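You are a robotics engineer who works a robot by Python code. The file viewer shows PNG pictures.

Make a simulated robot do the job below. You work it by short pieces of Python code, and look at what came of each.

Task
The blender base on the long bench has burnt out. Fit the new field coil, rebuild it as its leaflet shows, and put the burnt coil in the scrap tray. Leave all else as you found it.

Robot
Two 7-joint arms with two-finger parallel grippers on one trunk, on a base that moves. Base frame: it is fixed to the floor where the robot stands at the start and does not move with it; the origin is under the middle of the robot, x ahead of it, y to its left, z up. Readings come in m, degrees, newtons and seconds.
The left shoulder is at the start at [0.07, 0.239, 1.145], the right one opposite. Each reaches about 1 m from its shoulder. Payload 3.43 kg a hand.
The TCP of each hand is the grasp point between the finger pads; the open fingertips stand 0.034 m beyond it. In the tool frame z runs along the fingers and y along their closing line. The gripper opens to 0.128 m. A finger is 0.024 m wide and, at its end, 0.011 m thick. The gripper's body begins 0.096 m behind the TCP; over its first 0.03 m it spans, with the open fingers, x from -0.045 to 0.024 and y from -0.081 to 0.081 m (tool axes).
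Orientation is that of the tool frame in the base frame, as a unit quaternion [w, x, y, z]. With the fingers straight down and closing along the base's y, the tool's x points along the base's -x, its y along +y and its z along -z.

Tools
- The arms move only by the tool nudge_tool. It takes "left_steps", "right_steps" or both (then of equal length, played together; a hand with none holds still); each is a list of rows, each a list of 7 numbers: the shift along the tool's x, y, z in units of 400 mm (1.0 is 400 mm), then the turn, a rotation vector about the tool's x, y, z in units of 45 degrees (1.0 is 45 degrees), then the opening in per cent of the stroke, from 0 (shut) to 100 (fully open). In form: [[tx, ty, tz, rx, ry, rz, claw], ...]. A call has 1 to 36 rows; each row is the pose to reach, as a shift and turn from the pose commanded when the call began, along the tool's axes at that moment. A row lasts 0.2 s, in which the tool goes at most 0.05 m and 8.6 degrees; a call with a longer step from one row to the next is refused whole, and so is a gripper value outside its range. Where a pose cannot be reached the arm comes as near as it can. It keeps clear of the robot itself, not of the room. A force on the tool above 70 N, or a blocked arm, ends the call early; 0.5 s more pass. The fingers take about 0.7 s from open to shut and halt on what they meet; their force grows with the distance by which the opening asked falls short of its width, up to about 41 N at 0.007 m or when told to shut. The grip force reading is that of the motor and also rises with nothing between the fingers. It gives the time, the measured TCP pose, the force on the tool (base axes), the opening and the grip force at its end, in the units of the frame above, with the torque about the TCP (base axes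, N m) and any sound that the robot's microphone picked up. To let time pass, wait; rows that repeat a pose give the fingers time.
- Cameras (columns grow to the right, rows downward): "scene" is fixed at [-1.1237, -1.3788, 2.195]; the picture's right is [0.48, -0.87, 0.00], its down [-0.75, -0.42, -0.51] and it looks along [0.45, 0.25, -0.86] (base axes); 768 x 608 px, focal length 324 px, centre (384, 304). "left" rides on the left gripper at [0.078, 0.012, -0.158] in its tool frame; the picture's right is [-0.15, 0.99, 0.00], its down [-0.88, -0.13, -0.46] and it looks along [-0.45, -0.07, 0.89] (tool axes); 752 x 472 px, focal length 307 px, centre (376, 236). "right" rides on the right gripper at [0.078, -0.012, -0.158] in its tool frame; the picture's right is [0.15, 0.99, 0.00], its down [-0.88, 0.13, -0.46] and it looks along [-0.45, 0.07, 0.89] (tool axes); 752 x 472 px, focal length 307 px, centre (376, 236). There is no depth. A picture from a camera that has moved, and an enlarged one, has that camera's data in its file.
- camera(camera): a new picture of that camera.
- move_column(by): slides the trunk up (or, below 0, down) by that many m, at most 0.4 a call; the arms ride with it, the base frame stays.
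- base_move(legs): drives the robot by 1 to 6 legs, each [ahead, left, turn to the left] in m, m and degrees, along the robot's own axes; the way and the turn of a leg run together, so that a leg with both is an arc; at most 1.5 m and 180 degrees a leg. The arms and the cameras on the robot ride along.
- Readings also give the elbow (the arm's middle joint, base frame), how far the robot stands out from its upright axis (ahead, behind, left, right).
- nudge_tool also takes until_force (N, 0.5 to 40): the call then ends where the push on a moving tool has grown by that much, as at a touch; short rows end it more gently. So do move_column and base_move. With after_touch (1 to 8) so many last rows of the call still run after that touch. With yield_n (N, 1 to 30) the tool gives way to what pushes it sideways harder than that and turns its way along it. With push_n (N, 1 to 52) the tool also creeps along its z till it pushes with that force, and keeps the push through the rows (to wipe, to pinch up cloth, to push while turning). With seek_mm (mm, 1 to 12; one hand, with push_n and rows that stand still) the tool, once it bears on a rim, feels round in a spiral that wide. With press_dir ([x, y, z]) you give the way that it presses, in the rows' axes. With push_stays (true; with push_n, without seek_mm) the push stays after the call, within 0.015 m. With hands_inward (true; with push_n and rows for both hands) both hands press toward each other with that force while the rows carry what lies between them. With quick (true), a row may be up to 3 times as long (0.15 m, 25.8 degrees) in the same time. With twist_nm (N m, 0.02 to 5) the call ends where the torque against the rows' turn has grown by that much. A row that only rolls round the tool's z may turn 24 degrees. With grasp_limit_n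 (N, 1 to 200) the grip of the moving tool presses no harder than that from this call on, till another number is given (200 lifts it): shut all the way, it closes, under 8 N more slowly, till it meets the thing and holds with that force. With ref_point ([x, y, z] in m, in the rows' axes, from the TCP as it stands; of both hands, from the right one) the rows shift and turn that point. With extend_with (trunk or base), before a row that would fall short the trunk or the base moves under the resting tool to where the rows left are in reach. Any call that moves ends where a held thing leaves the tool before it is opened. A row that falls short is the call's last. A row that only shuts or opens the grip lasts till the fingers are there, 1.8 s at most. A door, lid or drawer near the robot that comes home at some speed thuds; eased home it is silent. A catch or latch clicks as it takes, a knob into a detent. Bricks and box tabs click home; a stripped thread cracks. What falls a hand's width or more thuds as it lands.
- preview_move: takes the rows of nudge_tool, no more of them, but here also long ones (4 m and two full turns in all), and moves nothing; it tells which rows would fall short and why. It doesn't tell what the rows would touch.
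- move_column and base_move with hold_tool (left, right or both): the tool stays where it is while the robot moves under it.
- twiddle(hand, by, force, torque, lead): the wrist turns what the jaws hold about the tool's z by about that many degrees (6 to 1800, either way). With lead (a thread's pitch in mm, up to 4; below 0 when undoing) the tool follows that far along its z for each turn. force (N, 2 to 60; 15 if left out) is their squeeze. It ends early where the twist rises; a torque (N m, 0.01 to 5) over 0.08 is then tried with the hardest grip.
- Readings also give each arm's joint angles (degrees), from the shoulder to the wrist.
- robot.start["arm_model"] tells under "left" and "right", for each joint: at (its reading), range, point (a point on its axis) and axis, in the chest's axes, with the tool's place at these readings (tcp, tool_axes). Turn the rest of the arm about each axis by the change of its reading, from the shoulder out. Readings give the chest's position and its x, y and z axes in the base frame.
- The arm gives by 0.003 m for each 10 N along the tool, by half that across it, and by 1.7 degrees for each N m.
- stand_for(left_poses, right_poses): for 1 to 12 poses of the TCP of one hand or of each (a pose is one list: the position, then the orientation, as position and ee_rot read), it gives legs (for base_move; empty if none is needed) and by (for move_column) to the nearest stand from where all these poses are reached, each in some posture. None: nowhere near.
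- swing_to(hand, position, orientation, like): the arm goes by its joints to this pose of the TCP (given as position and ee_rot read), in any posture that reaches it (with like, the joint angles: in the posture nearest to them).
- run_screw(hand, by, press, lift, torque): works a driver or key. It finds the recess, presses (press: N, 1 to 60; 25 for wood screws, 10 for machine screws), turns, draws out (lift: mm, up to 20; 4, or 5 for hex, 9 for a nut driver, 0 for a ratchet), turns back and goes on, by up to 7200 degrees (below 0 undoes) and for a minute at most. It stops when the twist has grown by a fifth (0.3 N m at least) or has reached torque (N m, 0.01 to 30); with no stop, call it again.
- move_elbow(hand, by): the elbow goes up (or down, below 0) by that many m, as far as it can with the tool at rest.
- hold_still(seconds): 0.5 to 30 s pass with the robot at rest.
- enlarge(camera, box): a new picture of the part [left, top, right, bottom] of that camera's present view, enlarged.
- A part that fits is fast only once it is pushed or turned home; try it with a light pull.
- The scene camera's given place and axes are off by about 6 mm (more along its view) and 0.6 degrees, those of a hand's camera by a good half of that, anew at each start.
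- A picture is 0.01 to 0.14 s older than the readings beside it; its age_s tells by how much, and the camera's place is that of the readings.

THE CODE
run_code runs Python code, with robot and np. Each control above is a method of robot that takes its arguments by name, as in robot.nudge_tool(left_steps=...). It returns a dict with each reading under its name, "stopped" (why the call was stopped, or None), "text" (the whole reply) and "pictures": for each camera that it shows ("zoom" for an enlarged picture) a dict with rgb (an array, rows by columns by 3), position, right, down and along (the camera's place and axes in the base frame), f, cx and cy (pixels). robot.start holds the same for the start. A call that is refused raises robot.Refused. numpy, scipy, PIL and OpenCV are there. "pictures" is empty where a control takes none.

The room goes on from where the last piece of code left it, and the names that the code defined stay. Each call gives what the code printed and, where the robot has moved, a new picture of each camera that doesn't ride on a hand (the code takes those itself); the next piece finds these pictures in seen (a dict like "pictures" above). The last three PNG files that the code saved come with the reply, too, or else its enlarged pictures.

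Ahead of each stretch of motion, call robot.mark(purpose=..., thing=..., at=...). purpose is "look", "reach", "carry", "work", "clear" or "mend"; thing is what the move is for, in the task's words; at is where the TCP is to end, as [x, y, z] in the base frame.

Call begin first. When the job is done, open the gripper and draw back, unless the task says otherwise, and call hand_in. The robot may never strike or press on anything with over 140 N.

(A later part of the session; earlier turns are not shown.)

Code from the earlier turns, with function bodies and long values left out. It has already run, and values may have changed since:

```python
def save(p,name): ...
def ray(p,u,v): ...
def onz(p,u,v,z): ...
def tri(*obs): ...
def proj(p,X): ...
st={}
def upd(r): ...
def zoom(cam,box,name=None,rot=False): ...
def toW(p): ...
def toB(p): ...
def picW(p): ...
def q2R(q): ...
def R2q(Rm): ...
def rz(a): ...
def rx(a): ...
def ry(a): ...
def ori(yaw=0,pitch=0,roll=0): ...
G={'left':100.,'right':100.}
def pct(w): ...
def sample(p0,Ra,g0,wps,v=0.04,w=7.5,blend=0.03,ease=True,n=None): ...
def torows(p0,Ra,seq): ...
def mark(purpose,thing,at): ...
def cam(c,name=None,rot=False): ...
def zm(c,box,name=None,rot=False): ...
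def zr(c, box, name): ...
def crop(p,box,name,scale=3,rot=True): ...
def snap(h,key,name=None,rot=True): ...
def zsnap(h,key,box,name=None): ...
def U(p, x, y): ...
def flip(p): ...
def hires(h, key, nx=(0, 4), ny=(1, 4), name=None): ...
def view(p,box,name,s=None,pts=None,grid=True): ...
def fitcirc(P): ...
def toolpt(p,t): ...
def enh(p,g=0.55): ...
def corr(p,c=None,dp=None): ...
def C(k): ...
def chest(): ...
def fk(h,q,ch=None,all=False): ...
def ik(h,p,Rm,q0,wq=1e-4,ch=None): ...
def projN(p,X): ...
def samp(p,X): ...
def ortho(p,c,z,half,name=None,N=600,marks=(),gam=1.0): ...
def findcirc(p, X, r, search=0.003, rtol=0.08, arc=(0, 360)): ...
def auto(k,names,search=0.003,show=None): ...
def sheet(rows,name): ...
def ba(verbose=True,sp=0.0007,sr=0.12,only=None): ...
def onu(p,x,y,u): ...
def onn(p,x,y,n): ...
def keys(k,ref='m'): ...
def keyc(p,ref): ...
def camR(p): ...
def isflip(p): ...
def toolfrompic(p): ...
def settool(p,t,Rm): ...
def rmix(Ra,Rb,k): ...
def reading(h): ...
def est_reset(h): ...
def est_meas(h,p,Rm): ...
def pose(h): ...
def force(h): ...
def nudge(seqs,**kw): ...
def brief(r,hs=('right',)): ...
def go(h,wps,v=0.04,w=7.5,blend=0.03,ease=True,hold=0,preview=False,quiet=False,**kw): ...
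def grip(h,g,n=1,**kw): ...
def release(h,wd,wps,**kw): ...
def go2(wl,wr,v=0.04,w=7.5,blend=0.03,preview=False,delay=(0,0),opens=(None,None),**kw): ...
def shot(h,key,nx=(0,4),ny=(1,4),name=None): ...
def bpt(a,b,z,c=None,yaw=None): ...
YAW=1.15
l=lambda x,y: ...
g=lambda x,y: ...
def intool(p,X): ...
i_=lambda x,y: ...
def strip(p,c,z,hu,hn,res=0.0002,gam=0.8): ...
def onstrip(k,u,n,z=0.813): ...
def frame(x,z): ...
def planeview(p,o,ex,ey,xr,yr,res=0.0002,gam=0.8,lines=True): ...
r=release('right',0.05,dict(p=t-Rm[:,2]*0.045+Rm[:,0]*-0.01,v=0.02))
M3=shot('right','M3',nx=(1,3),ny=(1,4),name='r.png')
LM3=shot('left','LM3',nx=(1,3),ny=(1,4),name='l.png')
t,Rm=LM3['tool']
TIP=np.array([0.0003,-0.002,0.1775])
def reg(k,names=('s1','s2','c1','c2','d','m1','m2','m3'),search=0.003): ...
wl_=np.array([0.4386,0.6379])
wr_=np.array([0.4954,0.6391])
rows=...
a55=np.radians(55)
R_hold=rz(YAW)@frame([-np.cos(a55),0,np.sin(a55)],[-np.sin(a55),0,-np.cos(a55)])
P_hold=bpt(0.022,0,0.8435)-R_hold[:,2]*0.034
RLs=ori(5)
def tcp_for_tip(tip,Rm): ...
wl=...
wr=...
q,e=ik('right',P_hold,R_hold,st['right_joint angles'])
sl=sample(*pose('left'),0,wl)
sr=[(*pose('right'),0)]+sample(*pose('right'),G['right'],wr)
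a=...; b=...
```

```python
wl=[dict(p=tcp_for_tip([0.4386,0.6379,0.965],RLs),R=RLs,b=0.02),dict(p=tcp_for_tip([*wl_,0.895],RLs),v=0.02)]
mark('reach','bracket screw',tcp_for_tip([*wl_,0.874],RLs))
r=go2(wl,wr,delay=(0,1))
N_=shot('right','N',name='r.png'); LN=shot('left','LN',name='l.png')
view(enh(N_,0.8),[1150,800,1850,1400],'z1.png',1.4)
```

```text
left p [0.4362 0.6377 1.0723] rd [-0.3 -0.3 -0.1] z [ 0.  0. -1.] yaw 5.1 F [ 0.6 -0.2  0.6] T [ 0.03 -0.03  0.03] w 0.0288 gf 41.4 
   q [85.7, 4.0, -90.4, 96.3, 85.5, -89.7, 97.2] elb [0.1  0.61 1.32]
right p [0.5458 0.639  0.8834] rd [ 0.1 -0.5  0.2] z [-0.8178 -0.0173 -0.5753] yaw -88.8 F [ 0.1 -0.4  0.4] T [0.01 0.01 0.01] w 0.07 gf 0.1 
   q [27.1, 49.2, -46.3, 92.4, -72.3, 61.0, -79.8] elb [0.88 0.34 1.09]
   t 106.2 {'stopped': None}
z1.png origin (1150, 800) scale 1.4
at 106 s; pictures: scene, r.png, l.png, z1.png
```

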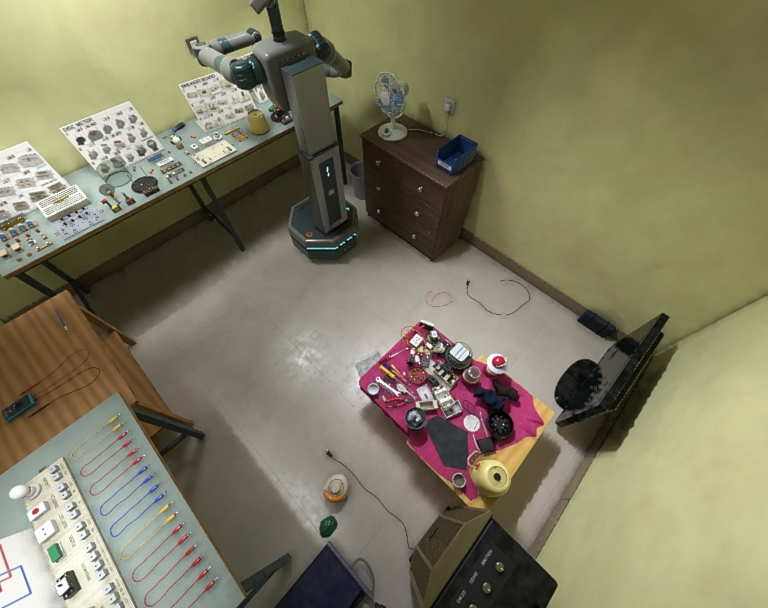

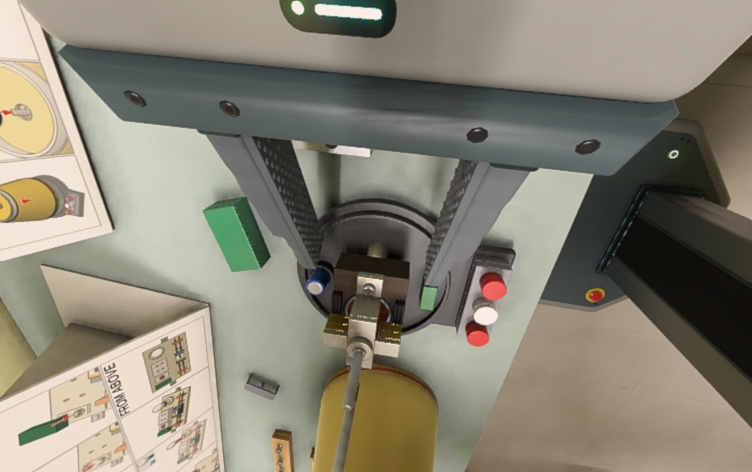

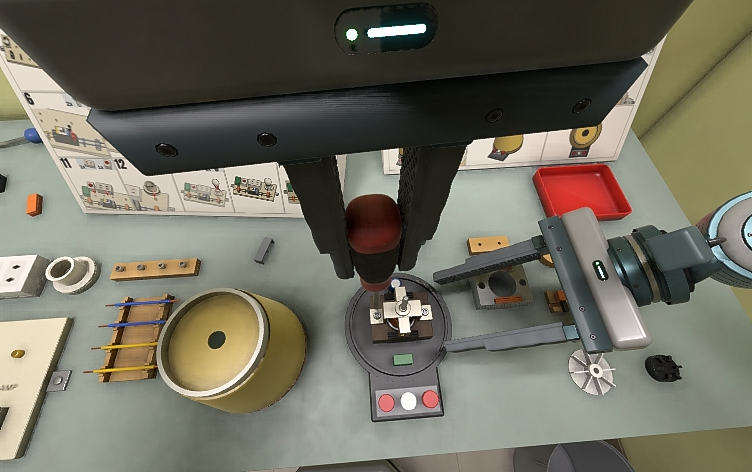

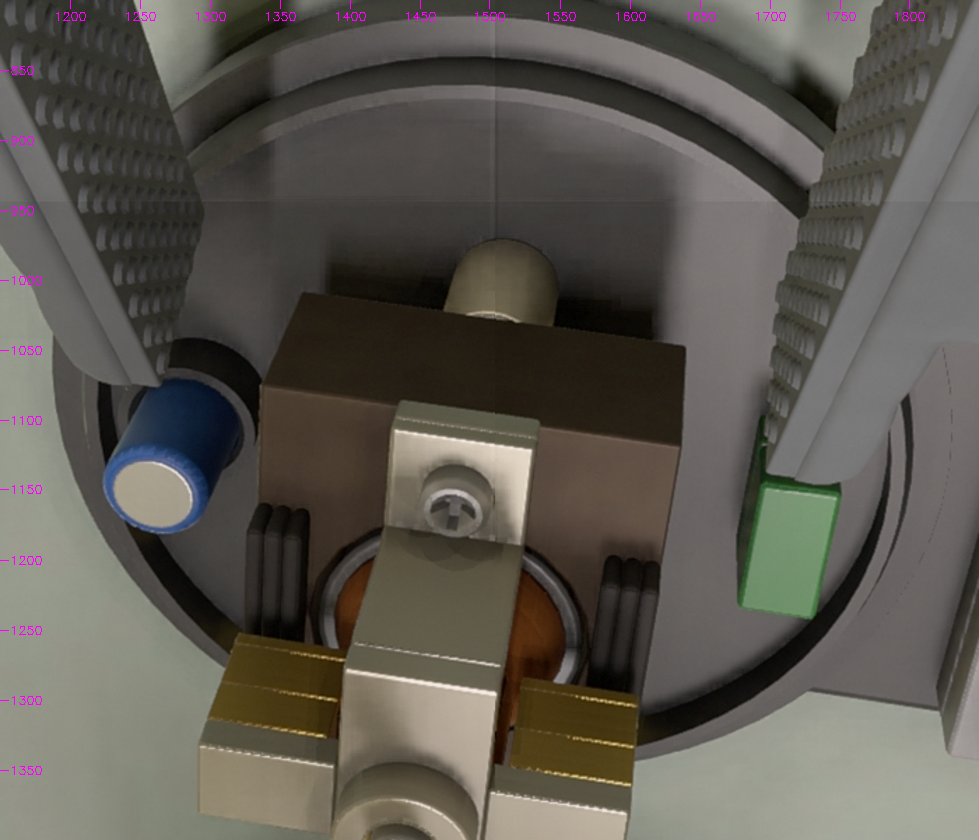

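```python
n_=lambda x,y:(corr(N_),1150+x/1.4,800+y/1.4)
c1_=onz(*n_(262,383),0.8575);c2_=onz(*n_(681,447),0.8575);print('coil end',c1_,c2_,(c1_+c2_)/2,'screw',onz(*n_(453,512),0.8688))
view(enh(LN,0.8),[1420,1150,1750,1400],'z1.png',3,[proj(corr(LN),toolpt(LN,TIP)),proj(corr(LN),[*wl_,0.8688]),proj(corr(LN),[*wr_,0.8688])])
view(enh(N_,0.8),[1250,1450,1550,1750],'z2.png',2.5,[proj(corr(N_),toolpt(LN,TIP+[0,0,-s])) for s in(0,0.015,0.03)])
keys('LN');keys('N');
```

```text
coil end [0.5017 0.666  0.8575] [0.5021 0.6122 0.8575] [0.5019 0.6391 0.8575] screw [0.4951 0.639  0.8688]
z1.png origin (1420, 1150) scale 3
z2.png origin (1250, 1450) scale 2.5
LN keys [0.4684 0.5456 0.8415] span 0.0500 yaw 1.15 centre [0.4666 0.6379] [1.11, 1.0, 0.98]
N keys [0.468  0.5461 0.8415] span 0.0501 yaw 0.59 centre [0.4671 0.6384] [0.85, 1.06, 0.82]
at 106 s; pictures: z1.png, z2.png
```

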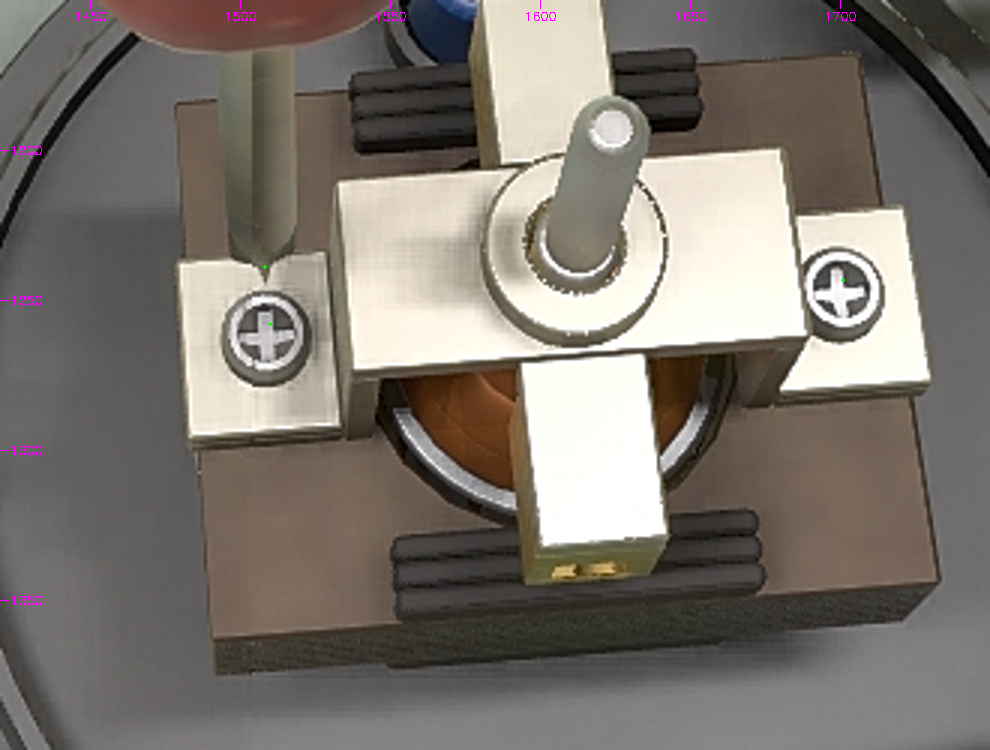

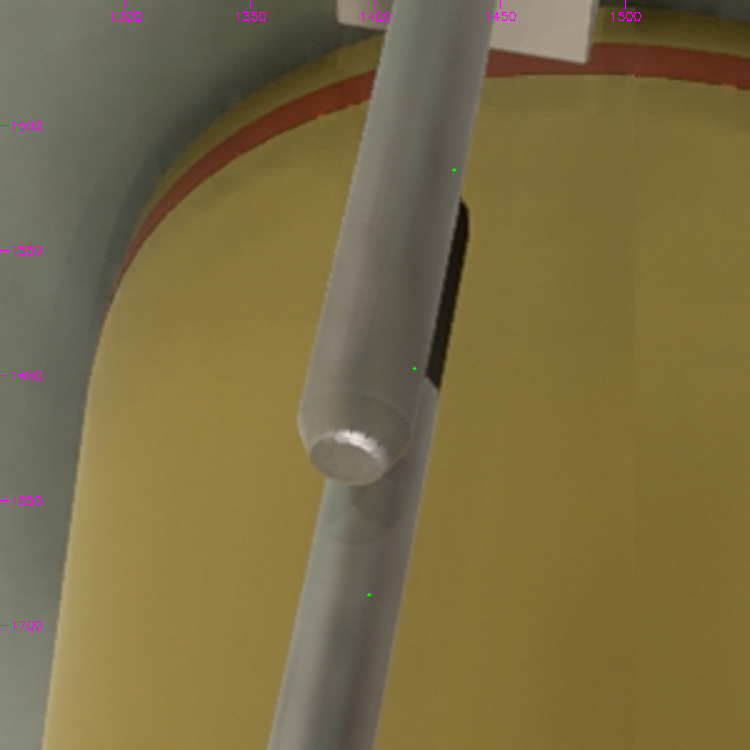

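```python
wl_=np.array([0.4384,0.6377]);wr_=np.array([0.4951,0.6389])
P_hold=np.array([0.5166,0.6394,0.863])
r=go2(dict(p=tcp_for_tip([*wl_,0.8745],RLs),R=RLs,v=0.012),dict(p=P_hold,R=R_hold,g=pct(0.066),v=0.015))
r=grip('right',0)
LN1=shot('left','LN1',nx=(1,3),ny=(2,4),name='l.png')
view(enh(LN1,0.8),[1380,1100,1850,1450],'z1.png',2.2,[proj(corr(LN1),toolpt(LN1,TIP)),proj(corr(LN1),[*wl_,0.8688])]); keys('LN1');
```

```text
left p [0.4367 0.638  1.0522] rd [0.8 0.5 0.5] z [-0.  0. -1.] yaw 5.1 F [ 0.3 -0.7  0.4] T [ 0.04 -0.01 -0.03] w 0.0288 gf 41.1 
   q [84.1, 3.9, -91.4, 95.8, 83.8, -88.6, 96.9] elb [0.1  0.61 1.3 ]
right p [0.5162 0.6389 0.8629] rd [-0.8 -0.9 -0.3] z [-0.8185 -0.0177 -0.5742] yaw -88.8 F [ 0.7  0.7 -0.5] T [ 0.   -0.01  0.01] w 0.0673 gf 0.0 
   q [26.8, 45.9, -48.0, 91.3, -74.9, 59.1, -79.0] elb [0.86 0.35 1.07]
   t 107.4 {'stopped': None}
right p [0.5161 0.6387 0.8627] rd [-0.5 -0.6 -0.6] z [-0.8182 -0.0189 -0.5746] yaw -88.7 F [ 0.4 -1.5  1.4] T [ 0.02 -0.07  0.04] w 0.0541 gf 41.1 
   q [26.9, 45.9, -47.9, 91.1, -74.9, 59.1, -79.1] elb [0.86 0.35 1.08]
   t 108.4 {'stopped': None, 'left_mean force': [-0.48, -0.03, -0.21], 'right_mean force': [-0.13, -0.3, 0.31]}
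z1.png origin (1380, 1100) scale 2.2
LN1 keys [0.4685 0.5459 0.8415] span 0.0500 yaw 1.09 centre [0.4668 0.6382] [1.15, 1.01, 1.01]
at 108 s; pictures: scene, l.png, z1.png
```

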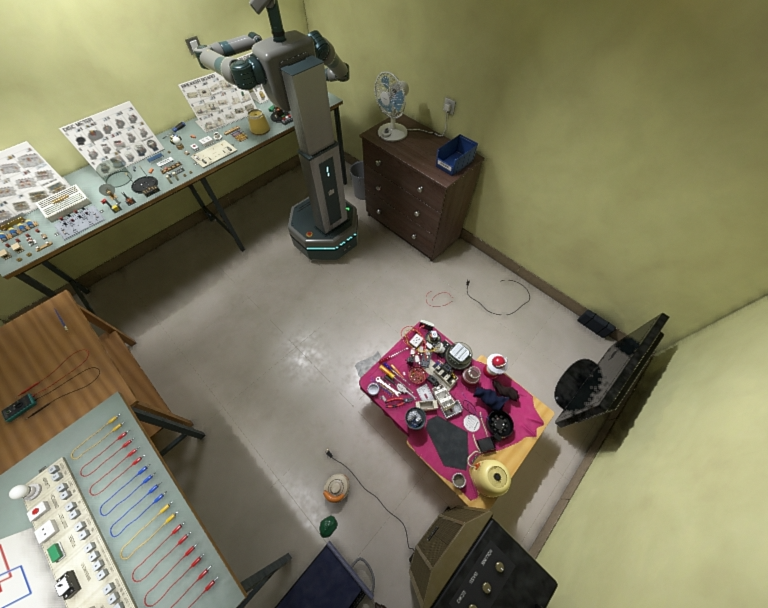

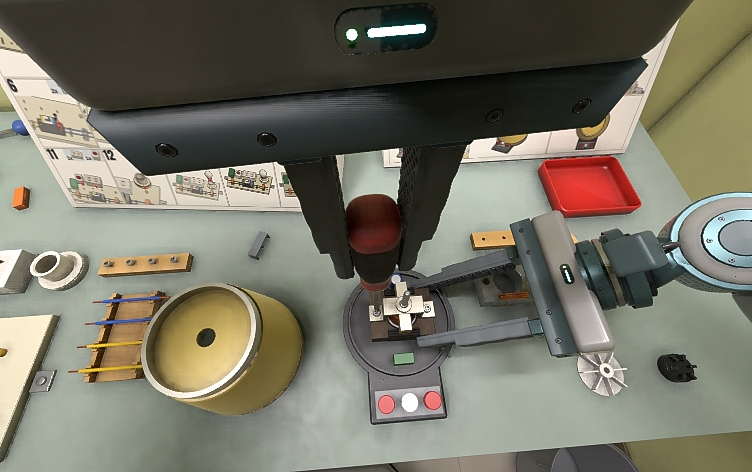

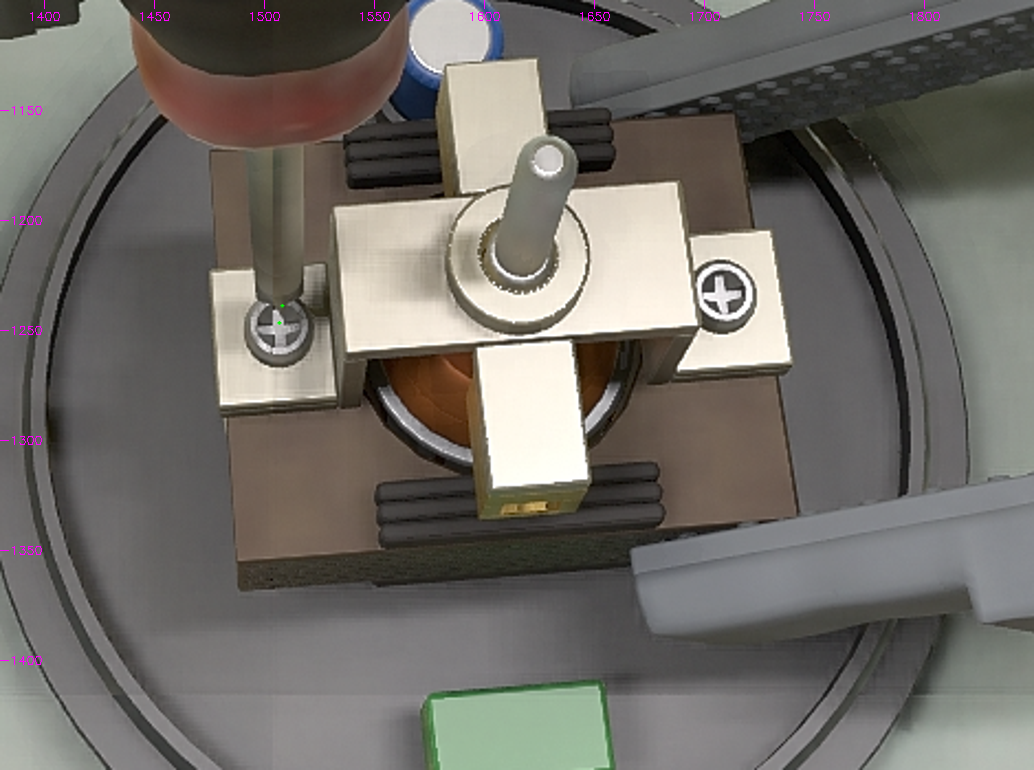

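```python
mark('work','bracket screw',pose('left')[0])
r=upd(robot.run_screw(hand='left',by=-1080,press=10,lift=4)); print(r['text'])
est_reset('left'); brief(r,('left','right'))
LN2=shot('left','LN2',nx=(1,3),ny=(2,4),name='l.png')
view(enh(LN2,0.8),[1280,1050,1750,1400],'z1.png',2.2,[proj(corr(LN2),toolpt(LN2,TIP)),proj(corr(LN2),[*wl_,0.8688])]); print(toolpt(LN2,TIP))
```

```text
clock: 173.2
left_position: [0.5967, 0.4932, 1.049]
left_ee_rot: [0.002, 0.885, -0.466, -0.002]
left_ft_force: [-0.2, -0.2, -0.7]
left_wrist_torque: [0.0, 0.0, -0.03]
left_gripper_width: 0.0289
left_grasp_force: 40.5
left_joint angles: [64.1, -0.2, -67.6, 95.4, 64.1, -112.8, 135.2]
left_elbow: [0.2742, 0.5194, 1.1737]
right_position: [0.6709, 0.4727, 0.8621]
right_ee_rot: [-0.46, 0.112, 0.879, 0.06]
right_ft_force: [-0.3, -0.2, 1.0]
right_wrist_torque: [0.12, 0.14, -0.01]
right_gripper_width: 0.0541
right_grasp_force: 40.8
right_joint angles: [26.6, 45.7, -47.8, 90.8, -74.5, 59.1, -79.7]
right_elbow: [0.9246, 0.0991, 1.0741]
trunk travel left (down, up): [-0.829, 0.111]
robot x, y, heading: [0.355, 0.0201, 74.1]
stands out: [0.59, 0.299, 0.305, 0.619]
chest position: [0.3586, 0.0237, 1.3485]
chest axes: [[0.2708, 0.9626, -0.0039], [-0.9626, 0.2708, 0.0018], [0.0028, 0.0033, 1.0]]
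turned: -501.0
left p [0.4388 0.6378 1.049 ] rd [0. 0. 0.] z [-0.0047 -0.0031 -1.    ] yaw 50.4 F [-0.1 -0.2 -0.7] T [ 0.    0.   -0.03] w 0.0289 gf 40.5 
   q [64.1, -0.2, -67.6, 95.4, 64.1, -112.8, 135.2] elb [0.12 0.57 1.17]
right p [0.5161 0.6387 0.8627] rd [-0.3 -0.3 -0.6] z [-0.8182 -0.0189 -0.5746] yaw -88.7 F [-0.2 -0.3  1. ] T [ 0.08  0.17 -0.01] w 0.0541 gf 40.8 
   q [26.6, 45.7, -47.8, 90.8, -74.5, 59.1, -79.7] elb [0.86 0.35 1.07]
   t 173.2 {'stopped': None, 'turned': -501.0}
z1.png origin (1280, 1050) scale 2.2
[0.4396 0.639  0.872 ]
at 173 s; pictures: scene, l.png, z1.png
```

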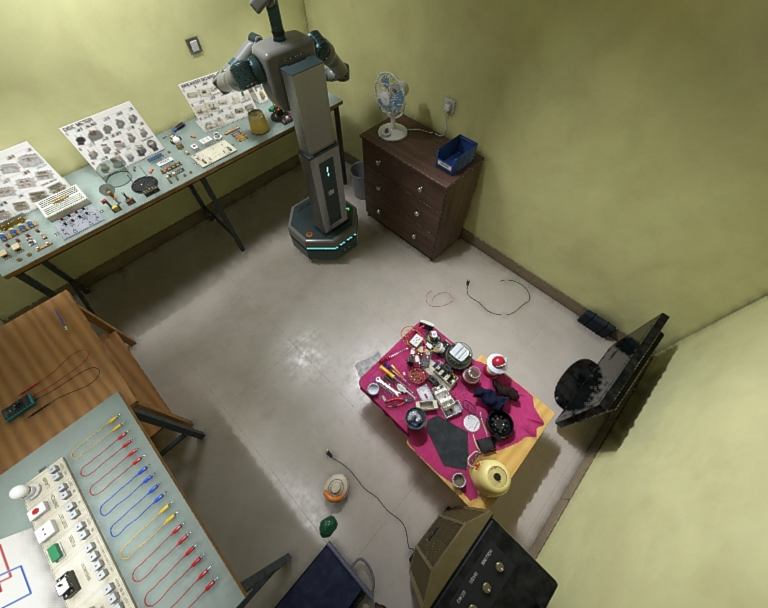

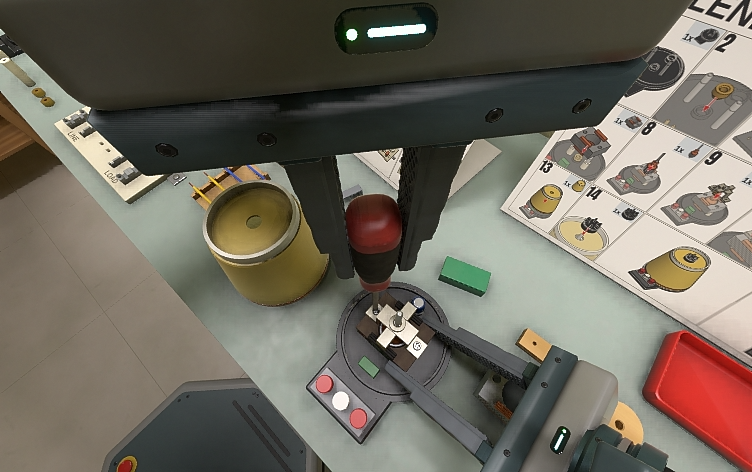

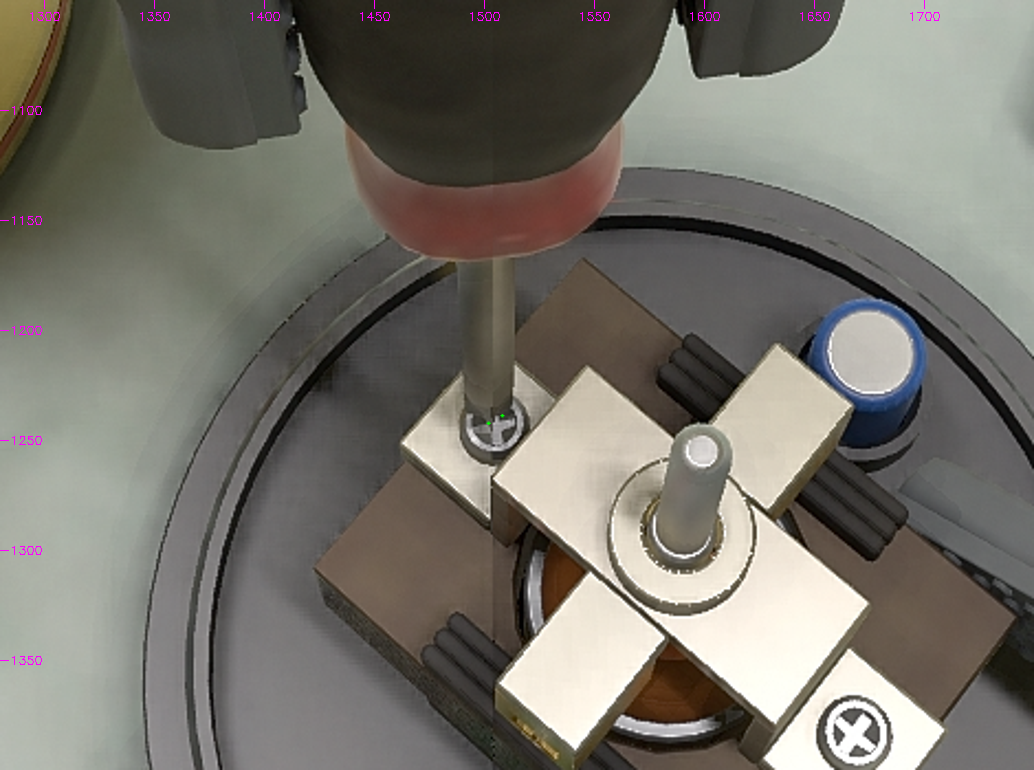

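```python
def screw(by,**kw):
    t0=st['clock']
    r=upd(robot.run_screw(hand='left',by=by,**kw)); est_reset('left'); brief(r,('left','right')); print('took',r['clock']-t0,'tip',pose('left')[0]+pose('left')[1]@TIP); return r
r=screw(-1080,press=10,lift=4)
LN3=shot('left','LN3',nx=(1,3),ny=(2,4))
view(enh(LN3,0.8),[1350,1130,1650,1350],'z1.png',3.3,[proj(corr(LN3),toolpt(LN3,TIP)),proj(corr(LN3),[*wl_,0.8688])])
```

```text
left p [0.4384 0.6372 1.0474] rd [0. 0. 0.] z [-0.      0.0045 -1.    ] yaw 21.5 F [0.6 0.1 0.1] T [ 0.05 -0.05  0.  ] w 0.0289 gf 40.3 
   q [71.1, 2.7, -77.7, 95.8, 71.5, -102.6, 110.2] elb [0.11 0.59 1.22]
right p [0.5161 0.6387 0.8627] rd [-0.3 -0.4 -0.6] z [-0.8182 -0.0189 -0.5746] yaw -88.7 F [-0.  -0.3  0.4] T [0.13 0.11 0.02] w 0.0541 gf 40.7 
   q [26.4, 45.3, -47.9, 90.0, -74.7, 59.0, -80.5] elb [0.86 0.35 1.08]
   t 226.2 {'stopped': 'it comes no further out', 'turned': -1077.0}
took 53.0 tip [0.4404 0.6384 0.8699]
z1.png origin (1350, 1130) scale 3.3
at 226 s; pictures: scene, z1.png
```

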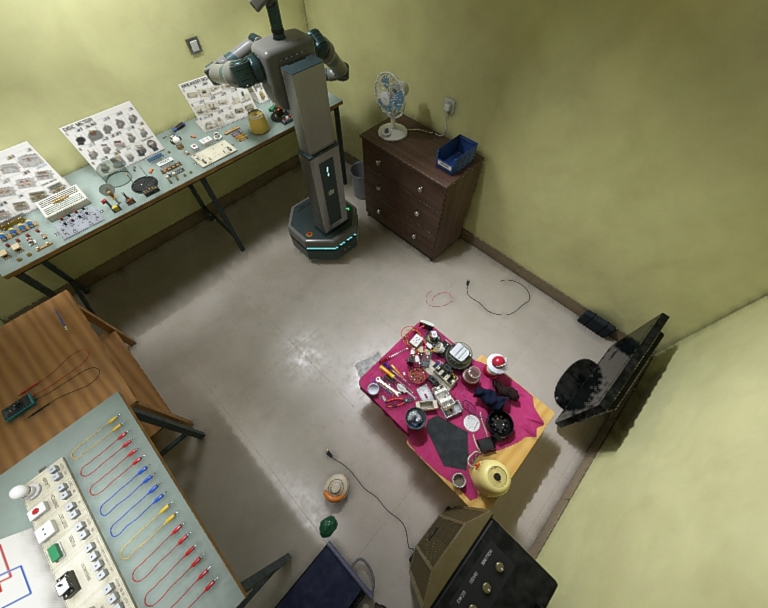

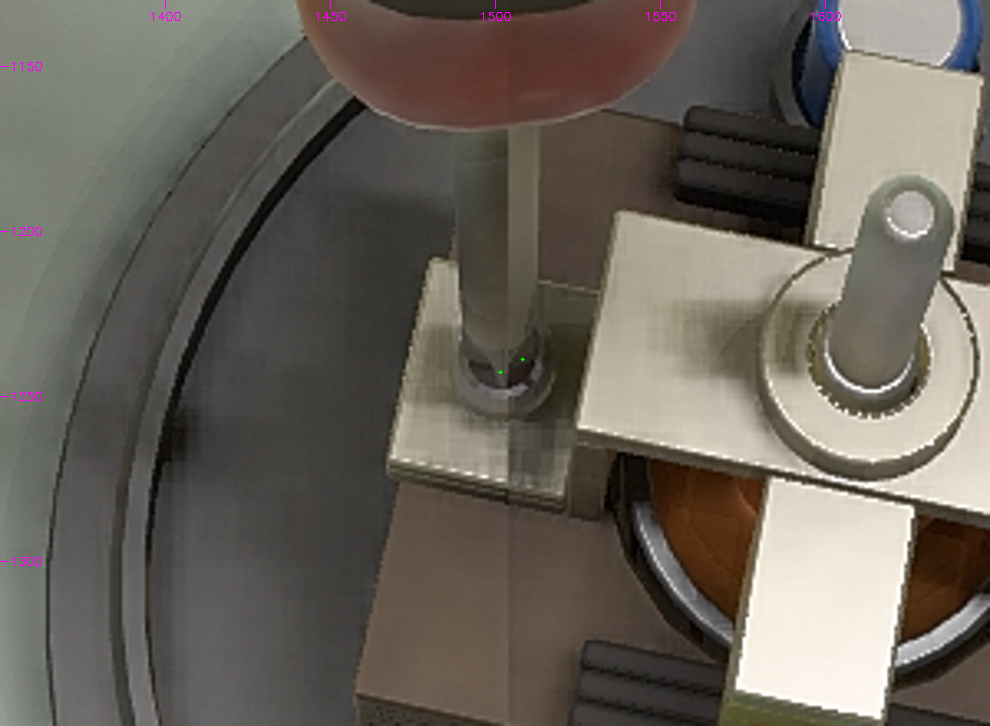

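```python
TIP=np.array([0.0005,-0.0003,0.1775])
p,Rm=pose('left')
RLs=ori(15)
mark('reach','second bracket screw',tcp_for_tip([*wr_,0.8745],RLs))
r=go('left',[dict(p=p+[0,0,0.012],v=0.008,b=0),dict(p=tcp_for_tip([*wl_,0.94],RLs),R=RLs,v=0.03)])
LN4=shot('left','LN4',nx=(1,3),ny=(2,4)); N4=shot('right','N4',nx=(1,3),ny=(2,4))
view(enh(LN4,0.8),[1380,1150,1750,1450],'z1.png',2.8,[proj(corr(LN4),toolpt(LN4,TIP)),proj(corr(LN4),[*wl_,0.8688]),proj(corr(LN4),[*wr_,0.8688])])
view(enh(N4,0.8),[1150,900,1850,1888],'z2.png',0.9,[proj(corr(N4),toolpt(LN4,TIP)),proj(corr(N4),[*wr_,0.8688])])
```

```text
left p [0.4382 0.6386 1.1173] rd [ 0.2  0.6 -0.3] z [-0.0015 -0.001  -1.    ] yaw 15.0 F [-0.9  0.8 -0.3] T [ 0.01  0.02 -0.02] w 0.0289 gf 40.1 
   q [83.0, 3.3, -81.3, 96.2, 83.9, -99.0, 106.9] elb [0.1  0.61 1.31]
   t 227.8 {'stopped': None}
z1.png origin (1380, 1150) scale 2.8
z2.png origin (1150, 900) scale 0.9
at 228 s; pictures: scene, z1.png, z2.png
```

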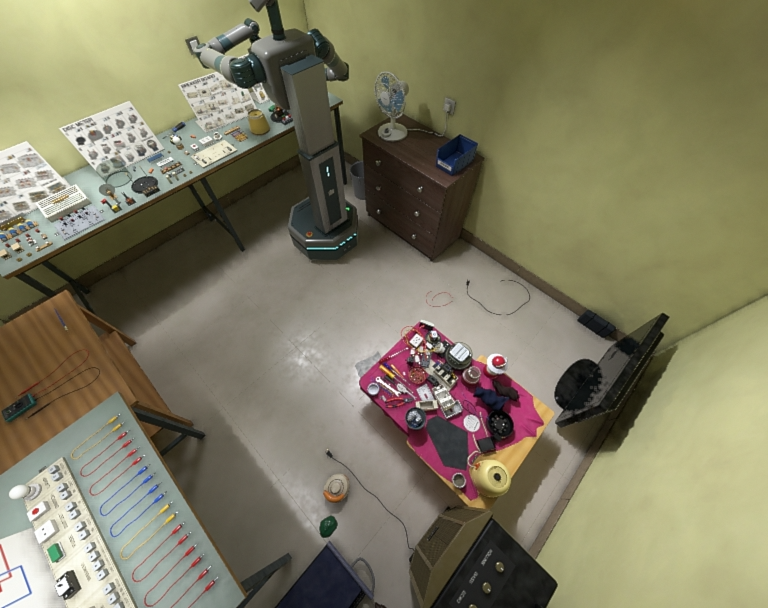

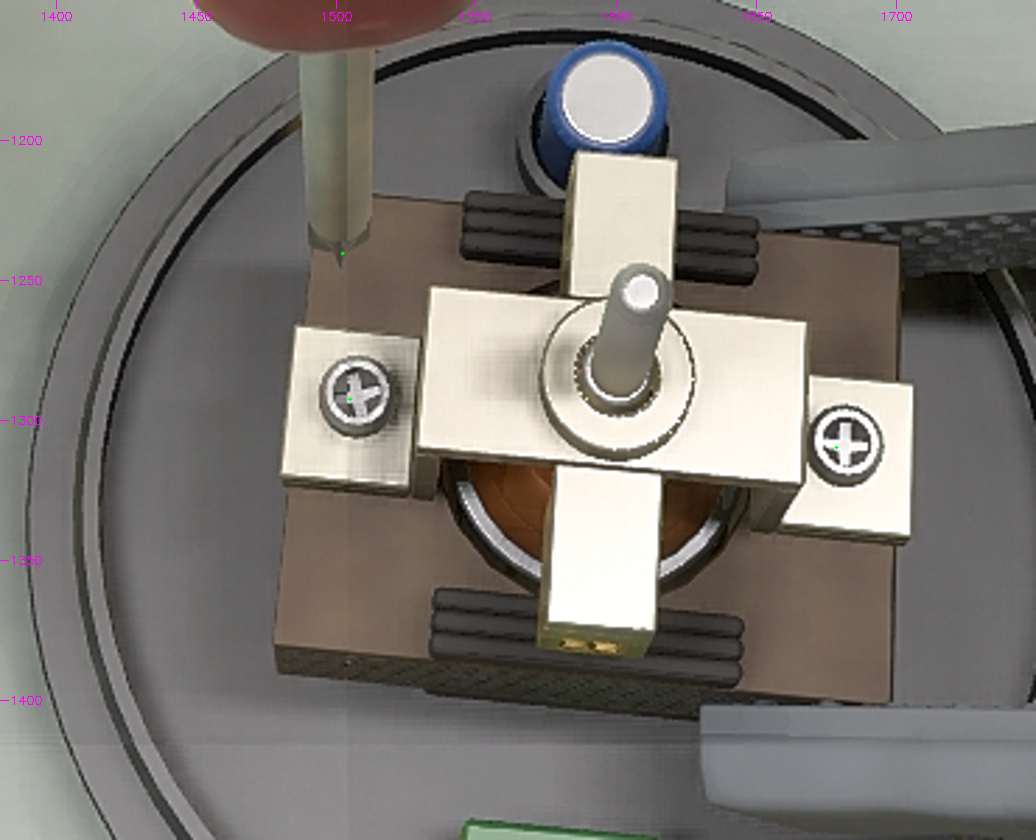

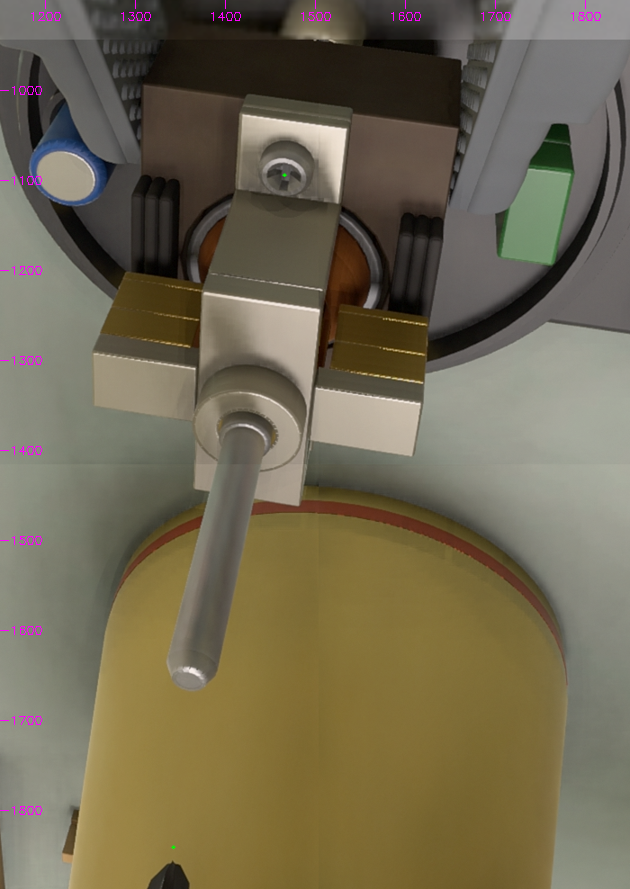

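```python
TIP=np.array([0.0005,-0.0003,0.1765])
wr_=np.array([0.4954,0.6389])
r=go('left',[dict(p=tcp_for_tip([0.445,0.638,0.958],RLs),b=0.012),dict(p=tcp_for_tip([*wr_,0.958],RLs),b=0.015),dict(p=tcp_for_tip([*wr_,0.90],RLs),v=0.022,b=0),dict(p=tcp_for_tip([*wr_,0.8748],RLs),v=0.012)])
LN5=shot('left','LN5',nx=(1,3),ny=(2,4)); N5=shot('right','N5',nx=(1,3),ny=(2,4))
view(enh(LN5,0.8),[1300,1100,1650,1400],'z1.png',2.8,[proj(corr(LN5),toolpt(LN5,TIP)),proj(corr(LN5),[*wr_,0.8688])])
view(enh(N5,0.8),[1350,980,1600,1230],'z2.png',3.5,[proj(corr(N5),toolpt(LN5,TIP)),proj(corr(N5),[*wr_,0.8688])])
```

```text
left p [0.4956 0.6389 1.0517] rd [ 1.1 -0.7  0.6] z [-0.0025 -0.0022 -1.    ] yaw 15.1 F [-0.1 -0.2 -1.5] T [-0.02 -0.02  0.01] w 0.0289 gf 40.6 
   q [78.7, -4.2, -86.0, 86.7, 78.5, -94.2, 105.0] elb [0.16 0.6  1.27]
   t 229.7 {'stopped': None}
z1.png origin (1300, 1100) scale 2.8
z2.png origin (1350, 980) scale 3.5
at 230 s; pictures: scene, z1.png, z2.png
```

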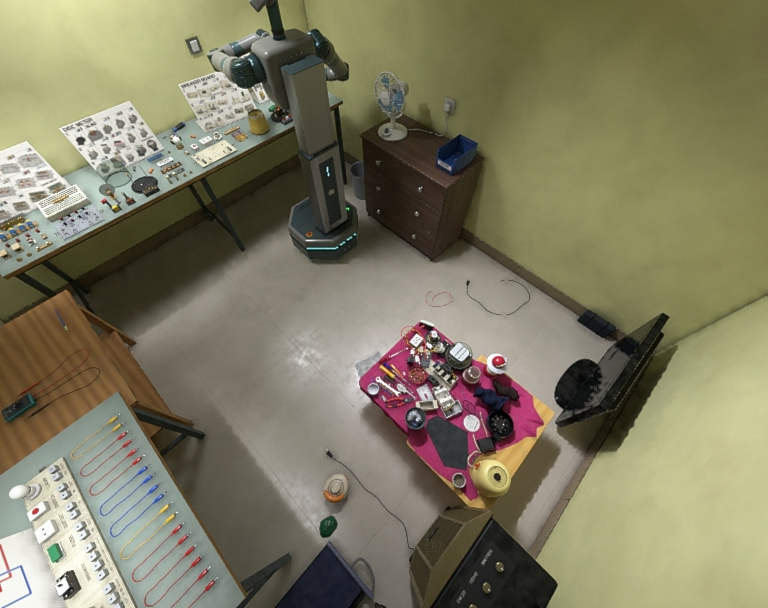

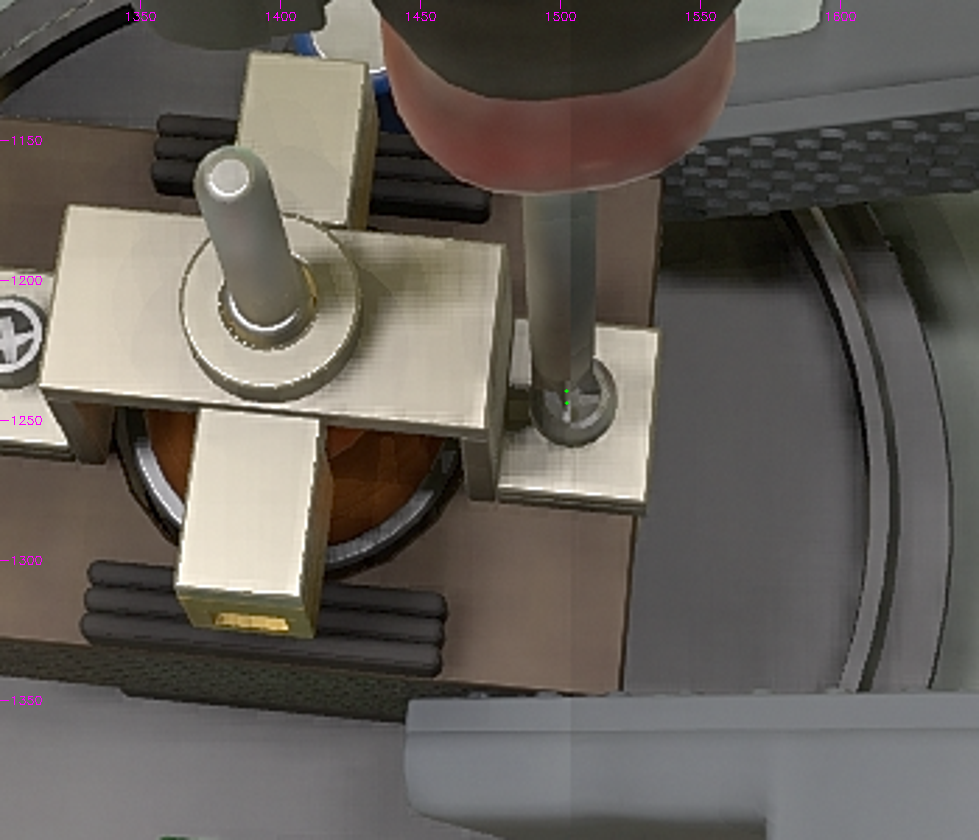

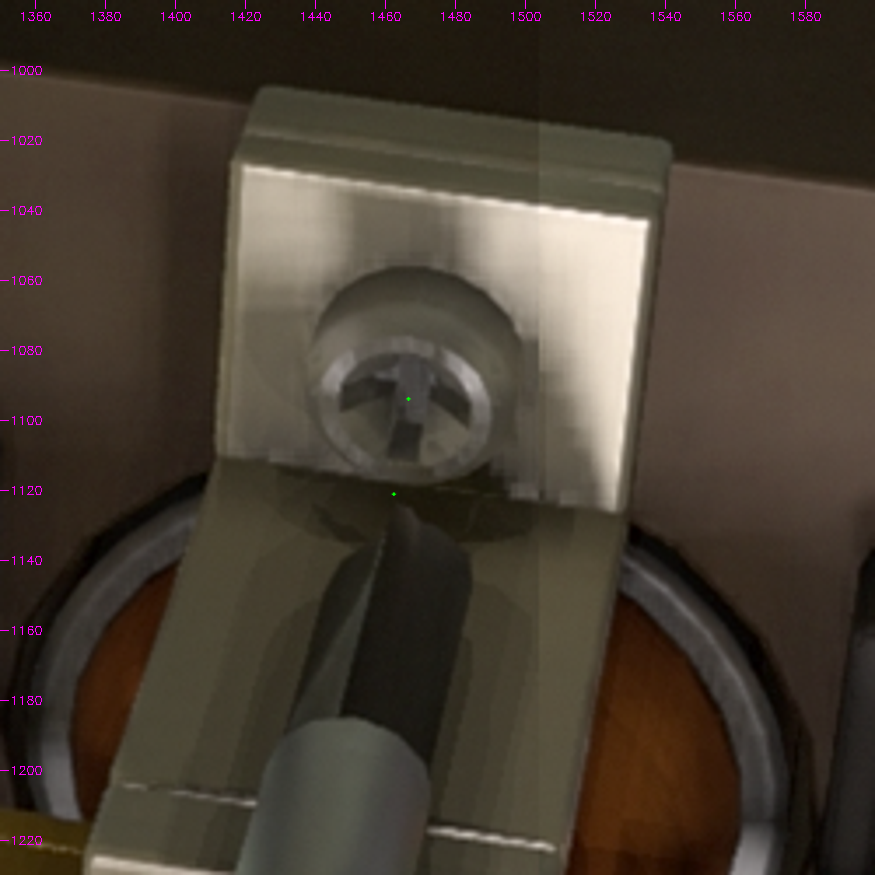

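```python
mark('work','second bracket screw',pose('left')[0])
r=screw(-1080,press=10,lift=4)
N6=shot('right','N6',nx=(1,3),ny=(2,3))
view(enh(N6,0.8),[1350,980,1600,1230],'z2.png',3.5,[proj(corr(N6),pose('left')[0]+pose('left')[1]@TIP),proj(corr(N6),[*wr_,0.8688])])
```

```text
left p [0.495  0.6409 1.0505] rd [0. 0. 0.] z [-0.0042 -0.0015 -1.    ] yaw 59.5 F [ 0.4  0.2 -1.2] T [-0.02  0.01  0.01] w 0.0289 gf 41.1 
   q [64.5, -7.5, -68.3, 86.6, 61.1, -111.2, 143.0] elb [0.18 0.57 1.18]
right p [0.5161 0.639  0.8622] rd [-0.6 -0.7  0.1] z [-0.8187 -0.0186 -0.5739] yaw -88.6 F [0.4 1.6 0.6] T [ 0.05 -0.03 -0.04] w 0.0541 gf 40.9 
   q [26.6, 45.6, -48.0, 90.6, -75.0, 59.0, -79.6] elb [0.86 0.35 1.08]
   t 287.2 {'stopped': None, 'turned': -130.0}
took 57.5 tip [0.4949 0.6407 0.874 ]
z2.png origin (1350, 980) scale 3.5
at 287 s; pictures: scene, z2.png
```

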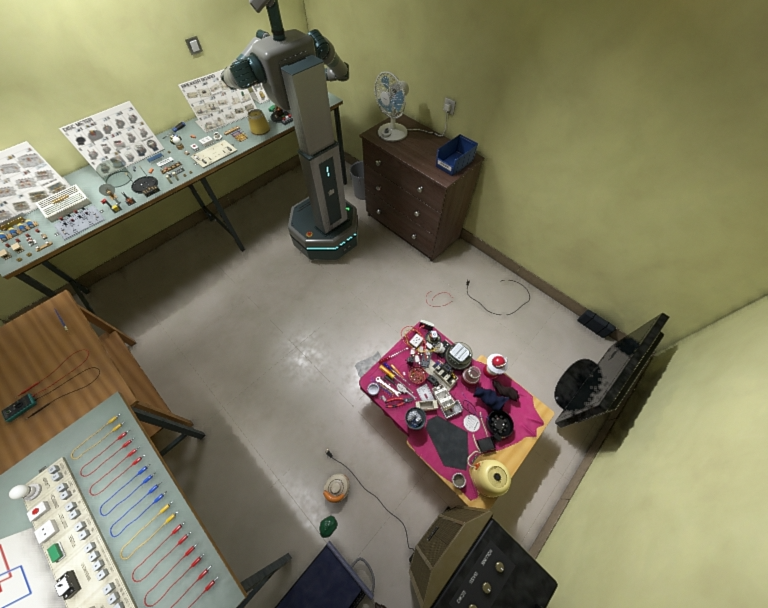

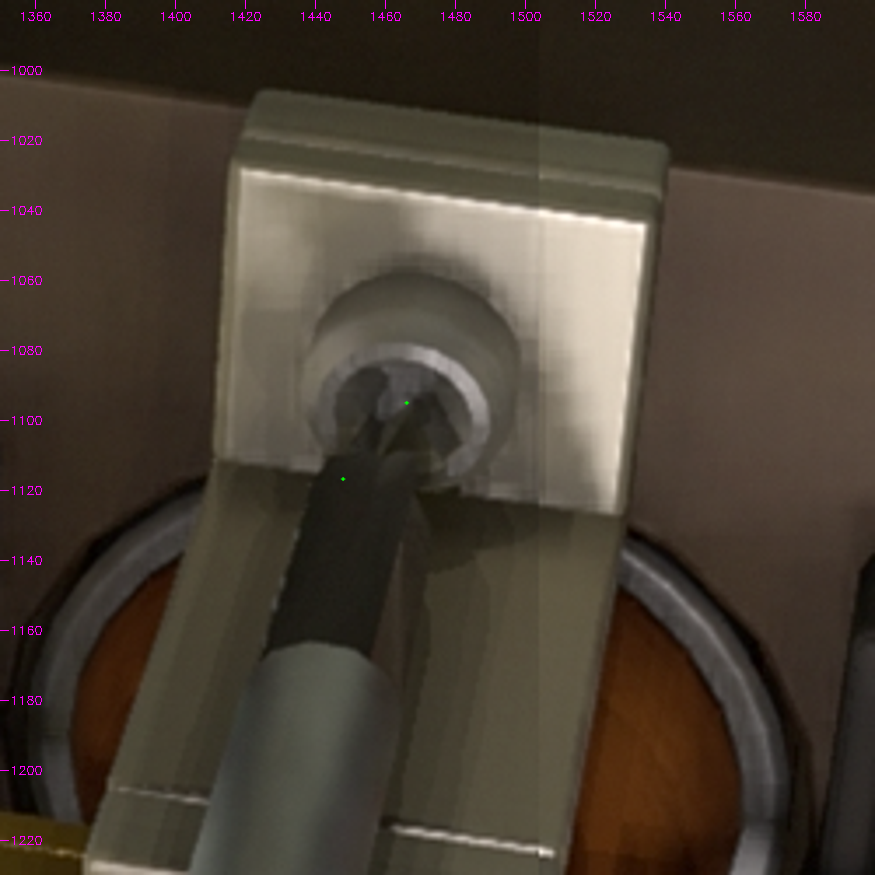

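```python
r=screw(-1000,press=10,lift=4)
N7=shot('right','N7',nx=(1,3),ny=(2,3))
view(enh(N7,0.8),[1350,980,1600,1230],'z2.png',3.5,[proj(corr(N7),pose('left')[0]+pose('left')[1]@TIP),proj(corr(N7),[*wr_,0.8688])])
```

```text
left p [0.4967 0.6371 1.0482] rd [0. 0. 0.] z [-0.0027  0.0007 -1.    ] yaw -43.7 F [ 0.7  0.8 -1.3] T [-0.02 -0.05 -0.01] w 0.0289 gf 40.7 
   q [73.9, -4.9, -80.2, 86.7, 72.9, -99.9, 44.7] elb [0.16 0.59 1.24]
right p [0.5164 0.6389 0.8622] rd [-0.9 -0.8  0.1] z [-0.8186 -0.0187 -0.574 ] yaw -88.6 F [-0.   0.8 -0.1] T [0.06 0.01 0.  ] w 0.0541 gf 41.3 
   q [26.7, 45.7, -48.0, 90.8, -74.9, 59.0, -79.4] elb [0.86 0.35 1.08]
   t 334.1 {'stopped': None, 'turned': -998.0}
took 46.900000000000034 tip [0.496  0.6367 0.8717]
z2.png origin (1350, 980) scale 3.5
at 334 s; pictures: scene, z2.png
```

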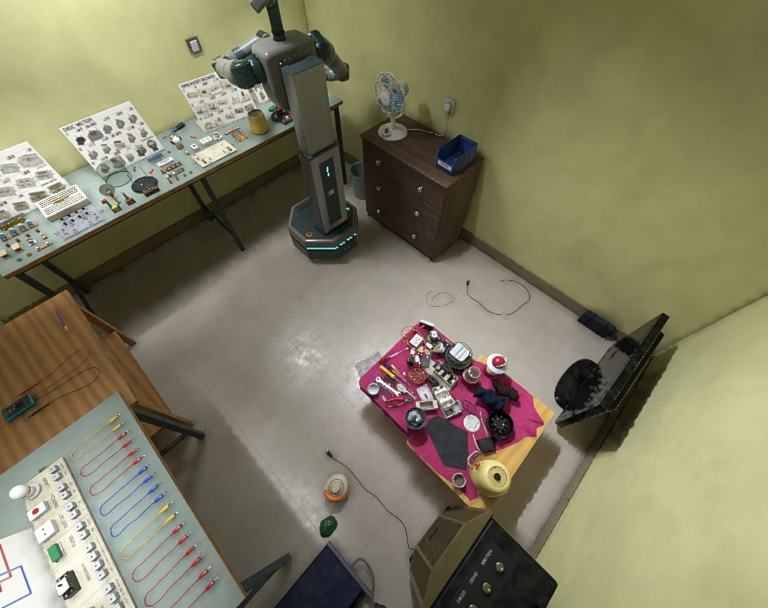

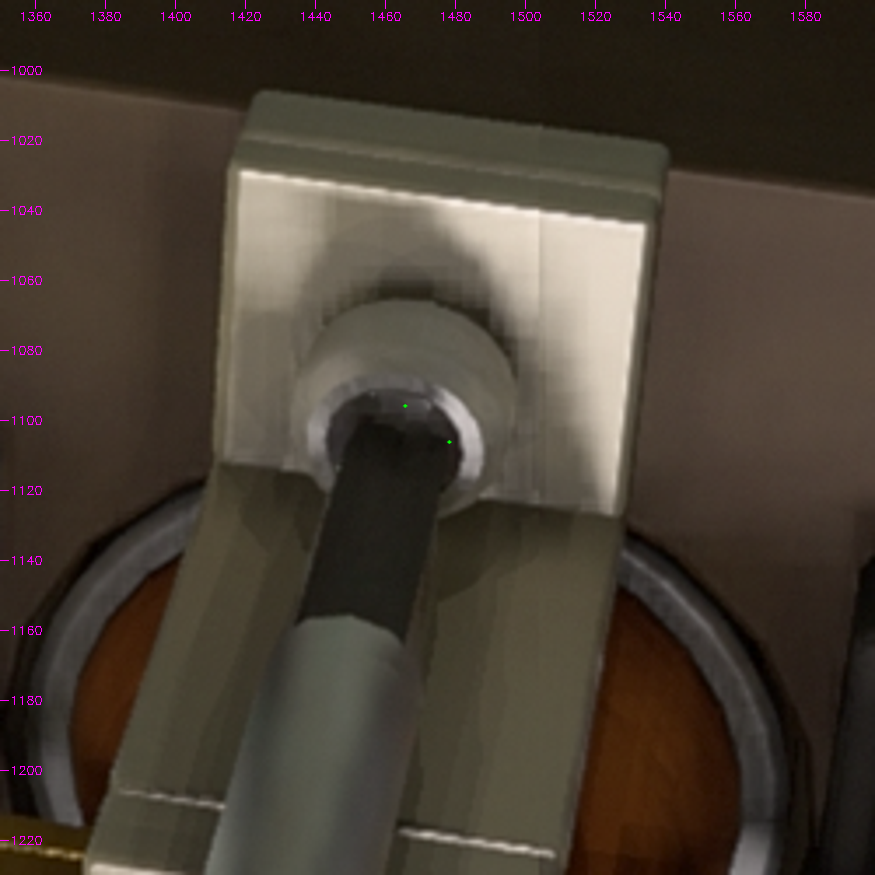

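```python
r=screw(-450,press=10,lift=4)
N8=shot('right','N8',nx=(1,3),ny=(2,3))
view(enh(N8,0.8),[1350,980,1600,1230],'z2.png',3.5,[proj(corr(N8),pose('left')[0]+pose('left')[1]@TIP),proj(corr(N8),[*wr_,0.8688])])
```

```text
left p [0.4963 0.6412 1.0505] rd [0. 0. 0.] z [ 0.  0. -1.] yaw -55.3 F [ 0.8 -0.6 -1.1] T [-0.01  0.02  0.  ] w 0.0289 gf 40.6 
   q [72.7, -5.0, -78.5, 86.7, 71.5, -101.3, 32.3] elb [0.16 0.59 1.23]
right p [0.5165 0.6389 0.8622] rd [-1.  -0.7  0.1] z [-0.8186 -0.0189 -0.574 ] yaw -88.6 F [ 0.1  0.5 -0.5] T [ 0.02  0.04 -0.02] w 0.0541 gf 41.0 
   q [26.6, 45.4, -48.0, 90.3, -74.9, 59.0, -79.9] elb [0.86 0.35 1.08]
   t 356.2 {'stopped': 'it comes no further out', 'turned': -274.0}
took 22.099999999999966 tip [0.4961 0.6407 0.874 ]
z2.png origin (1350, 980) scale 3.5
at 356 s; pictures: scene, z2.png
```

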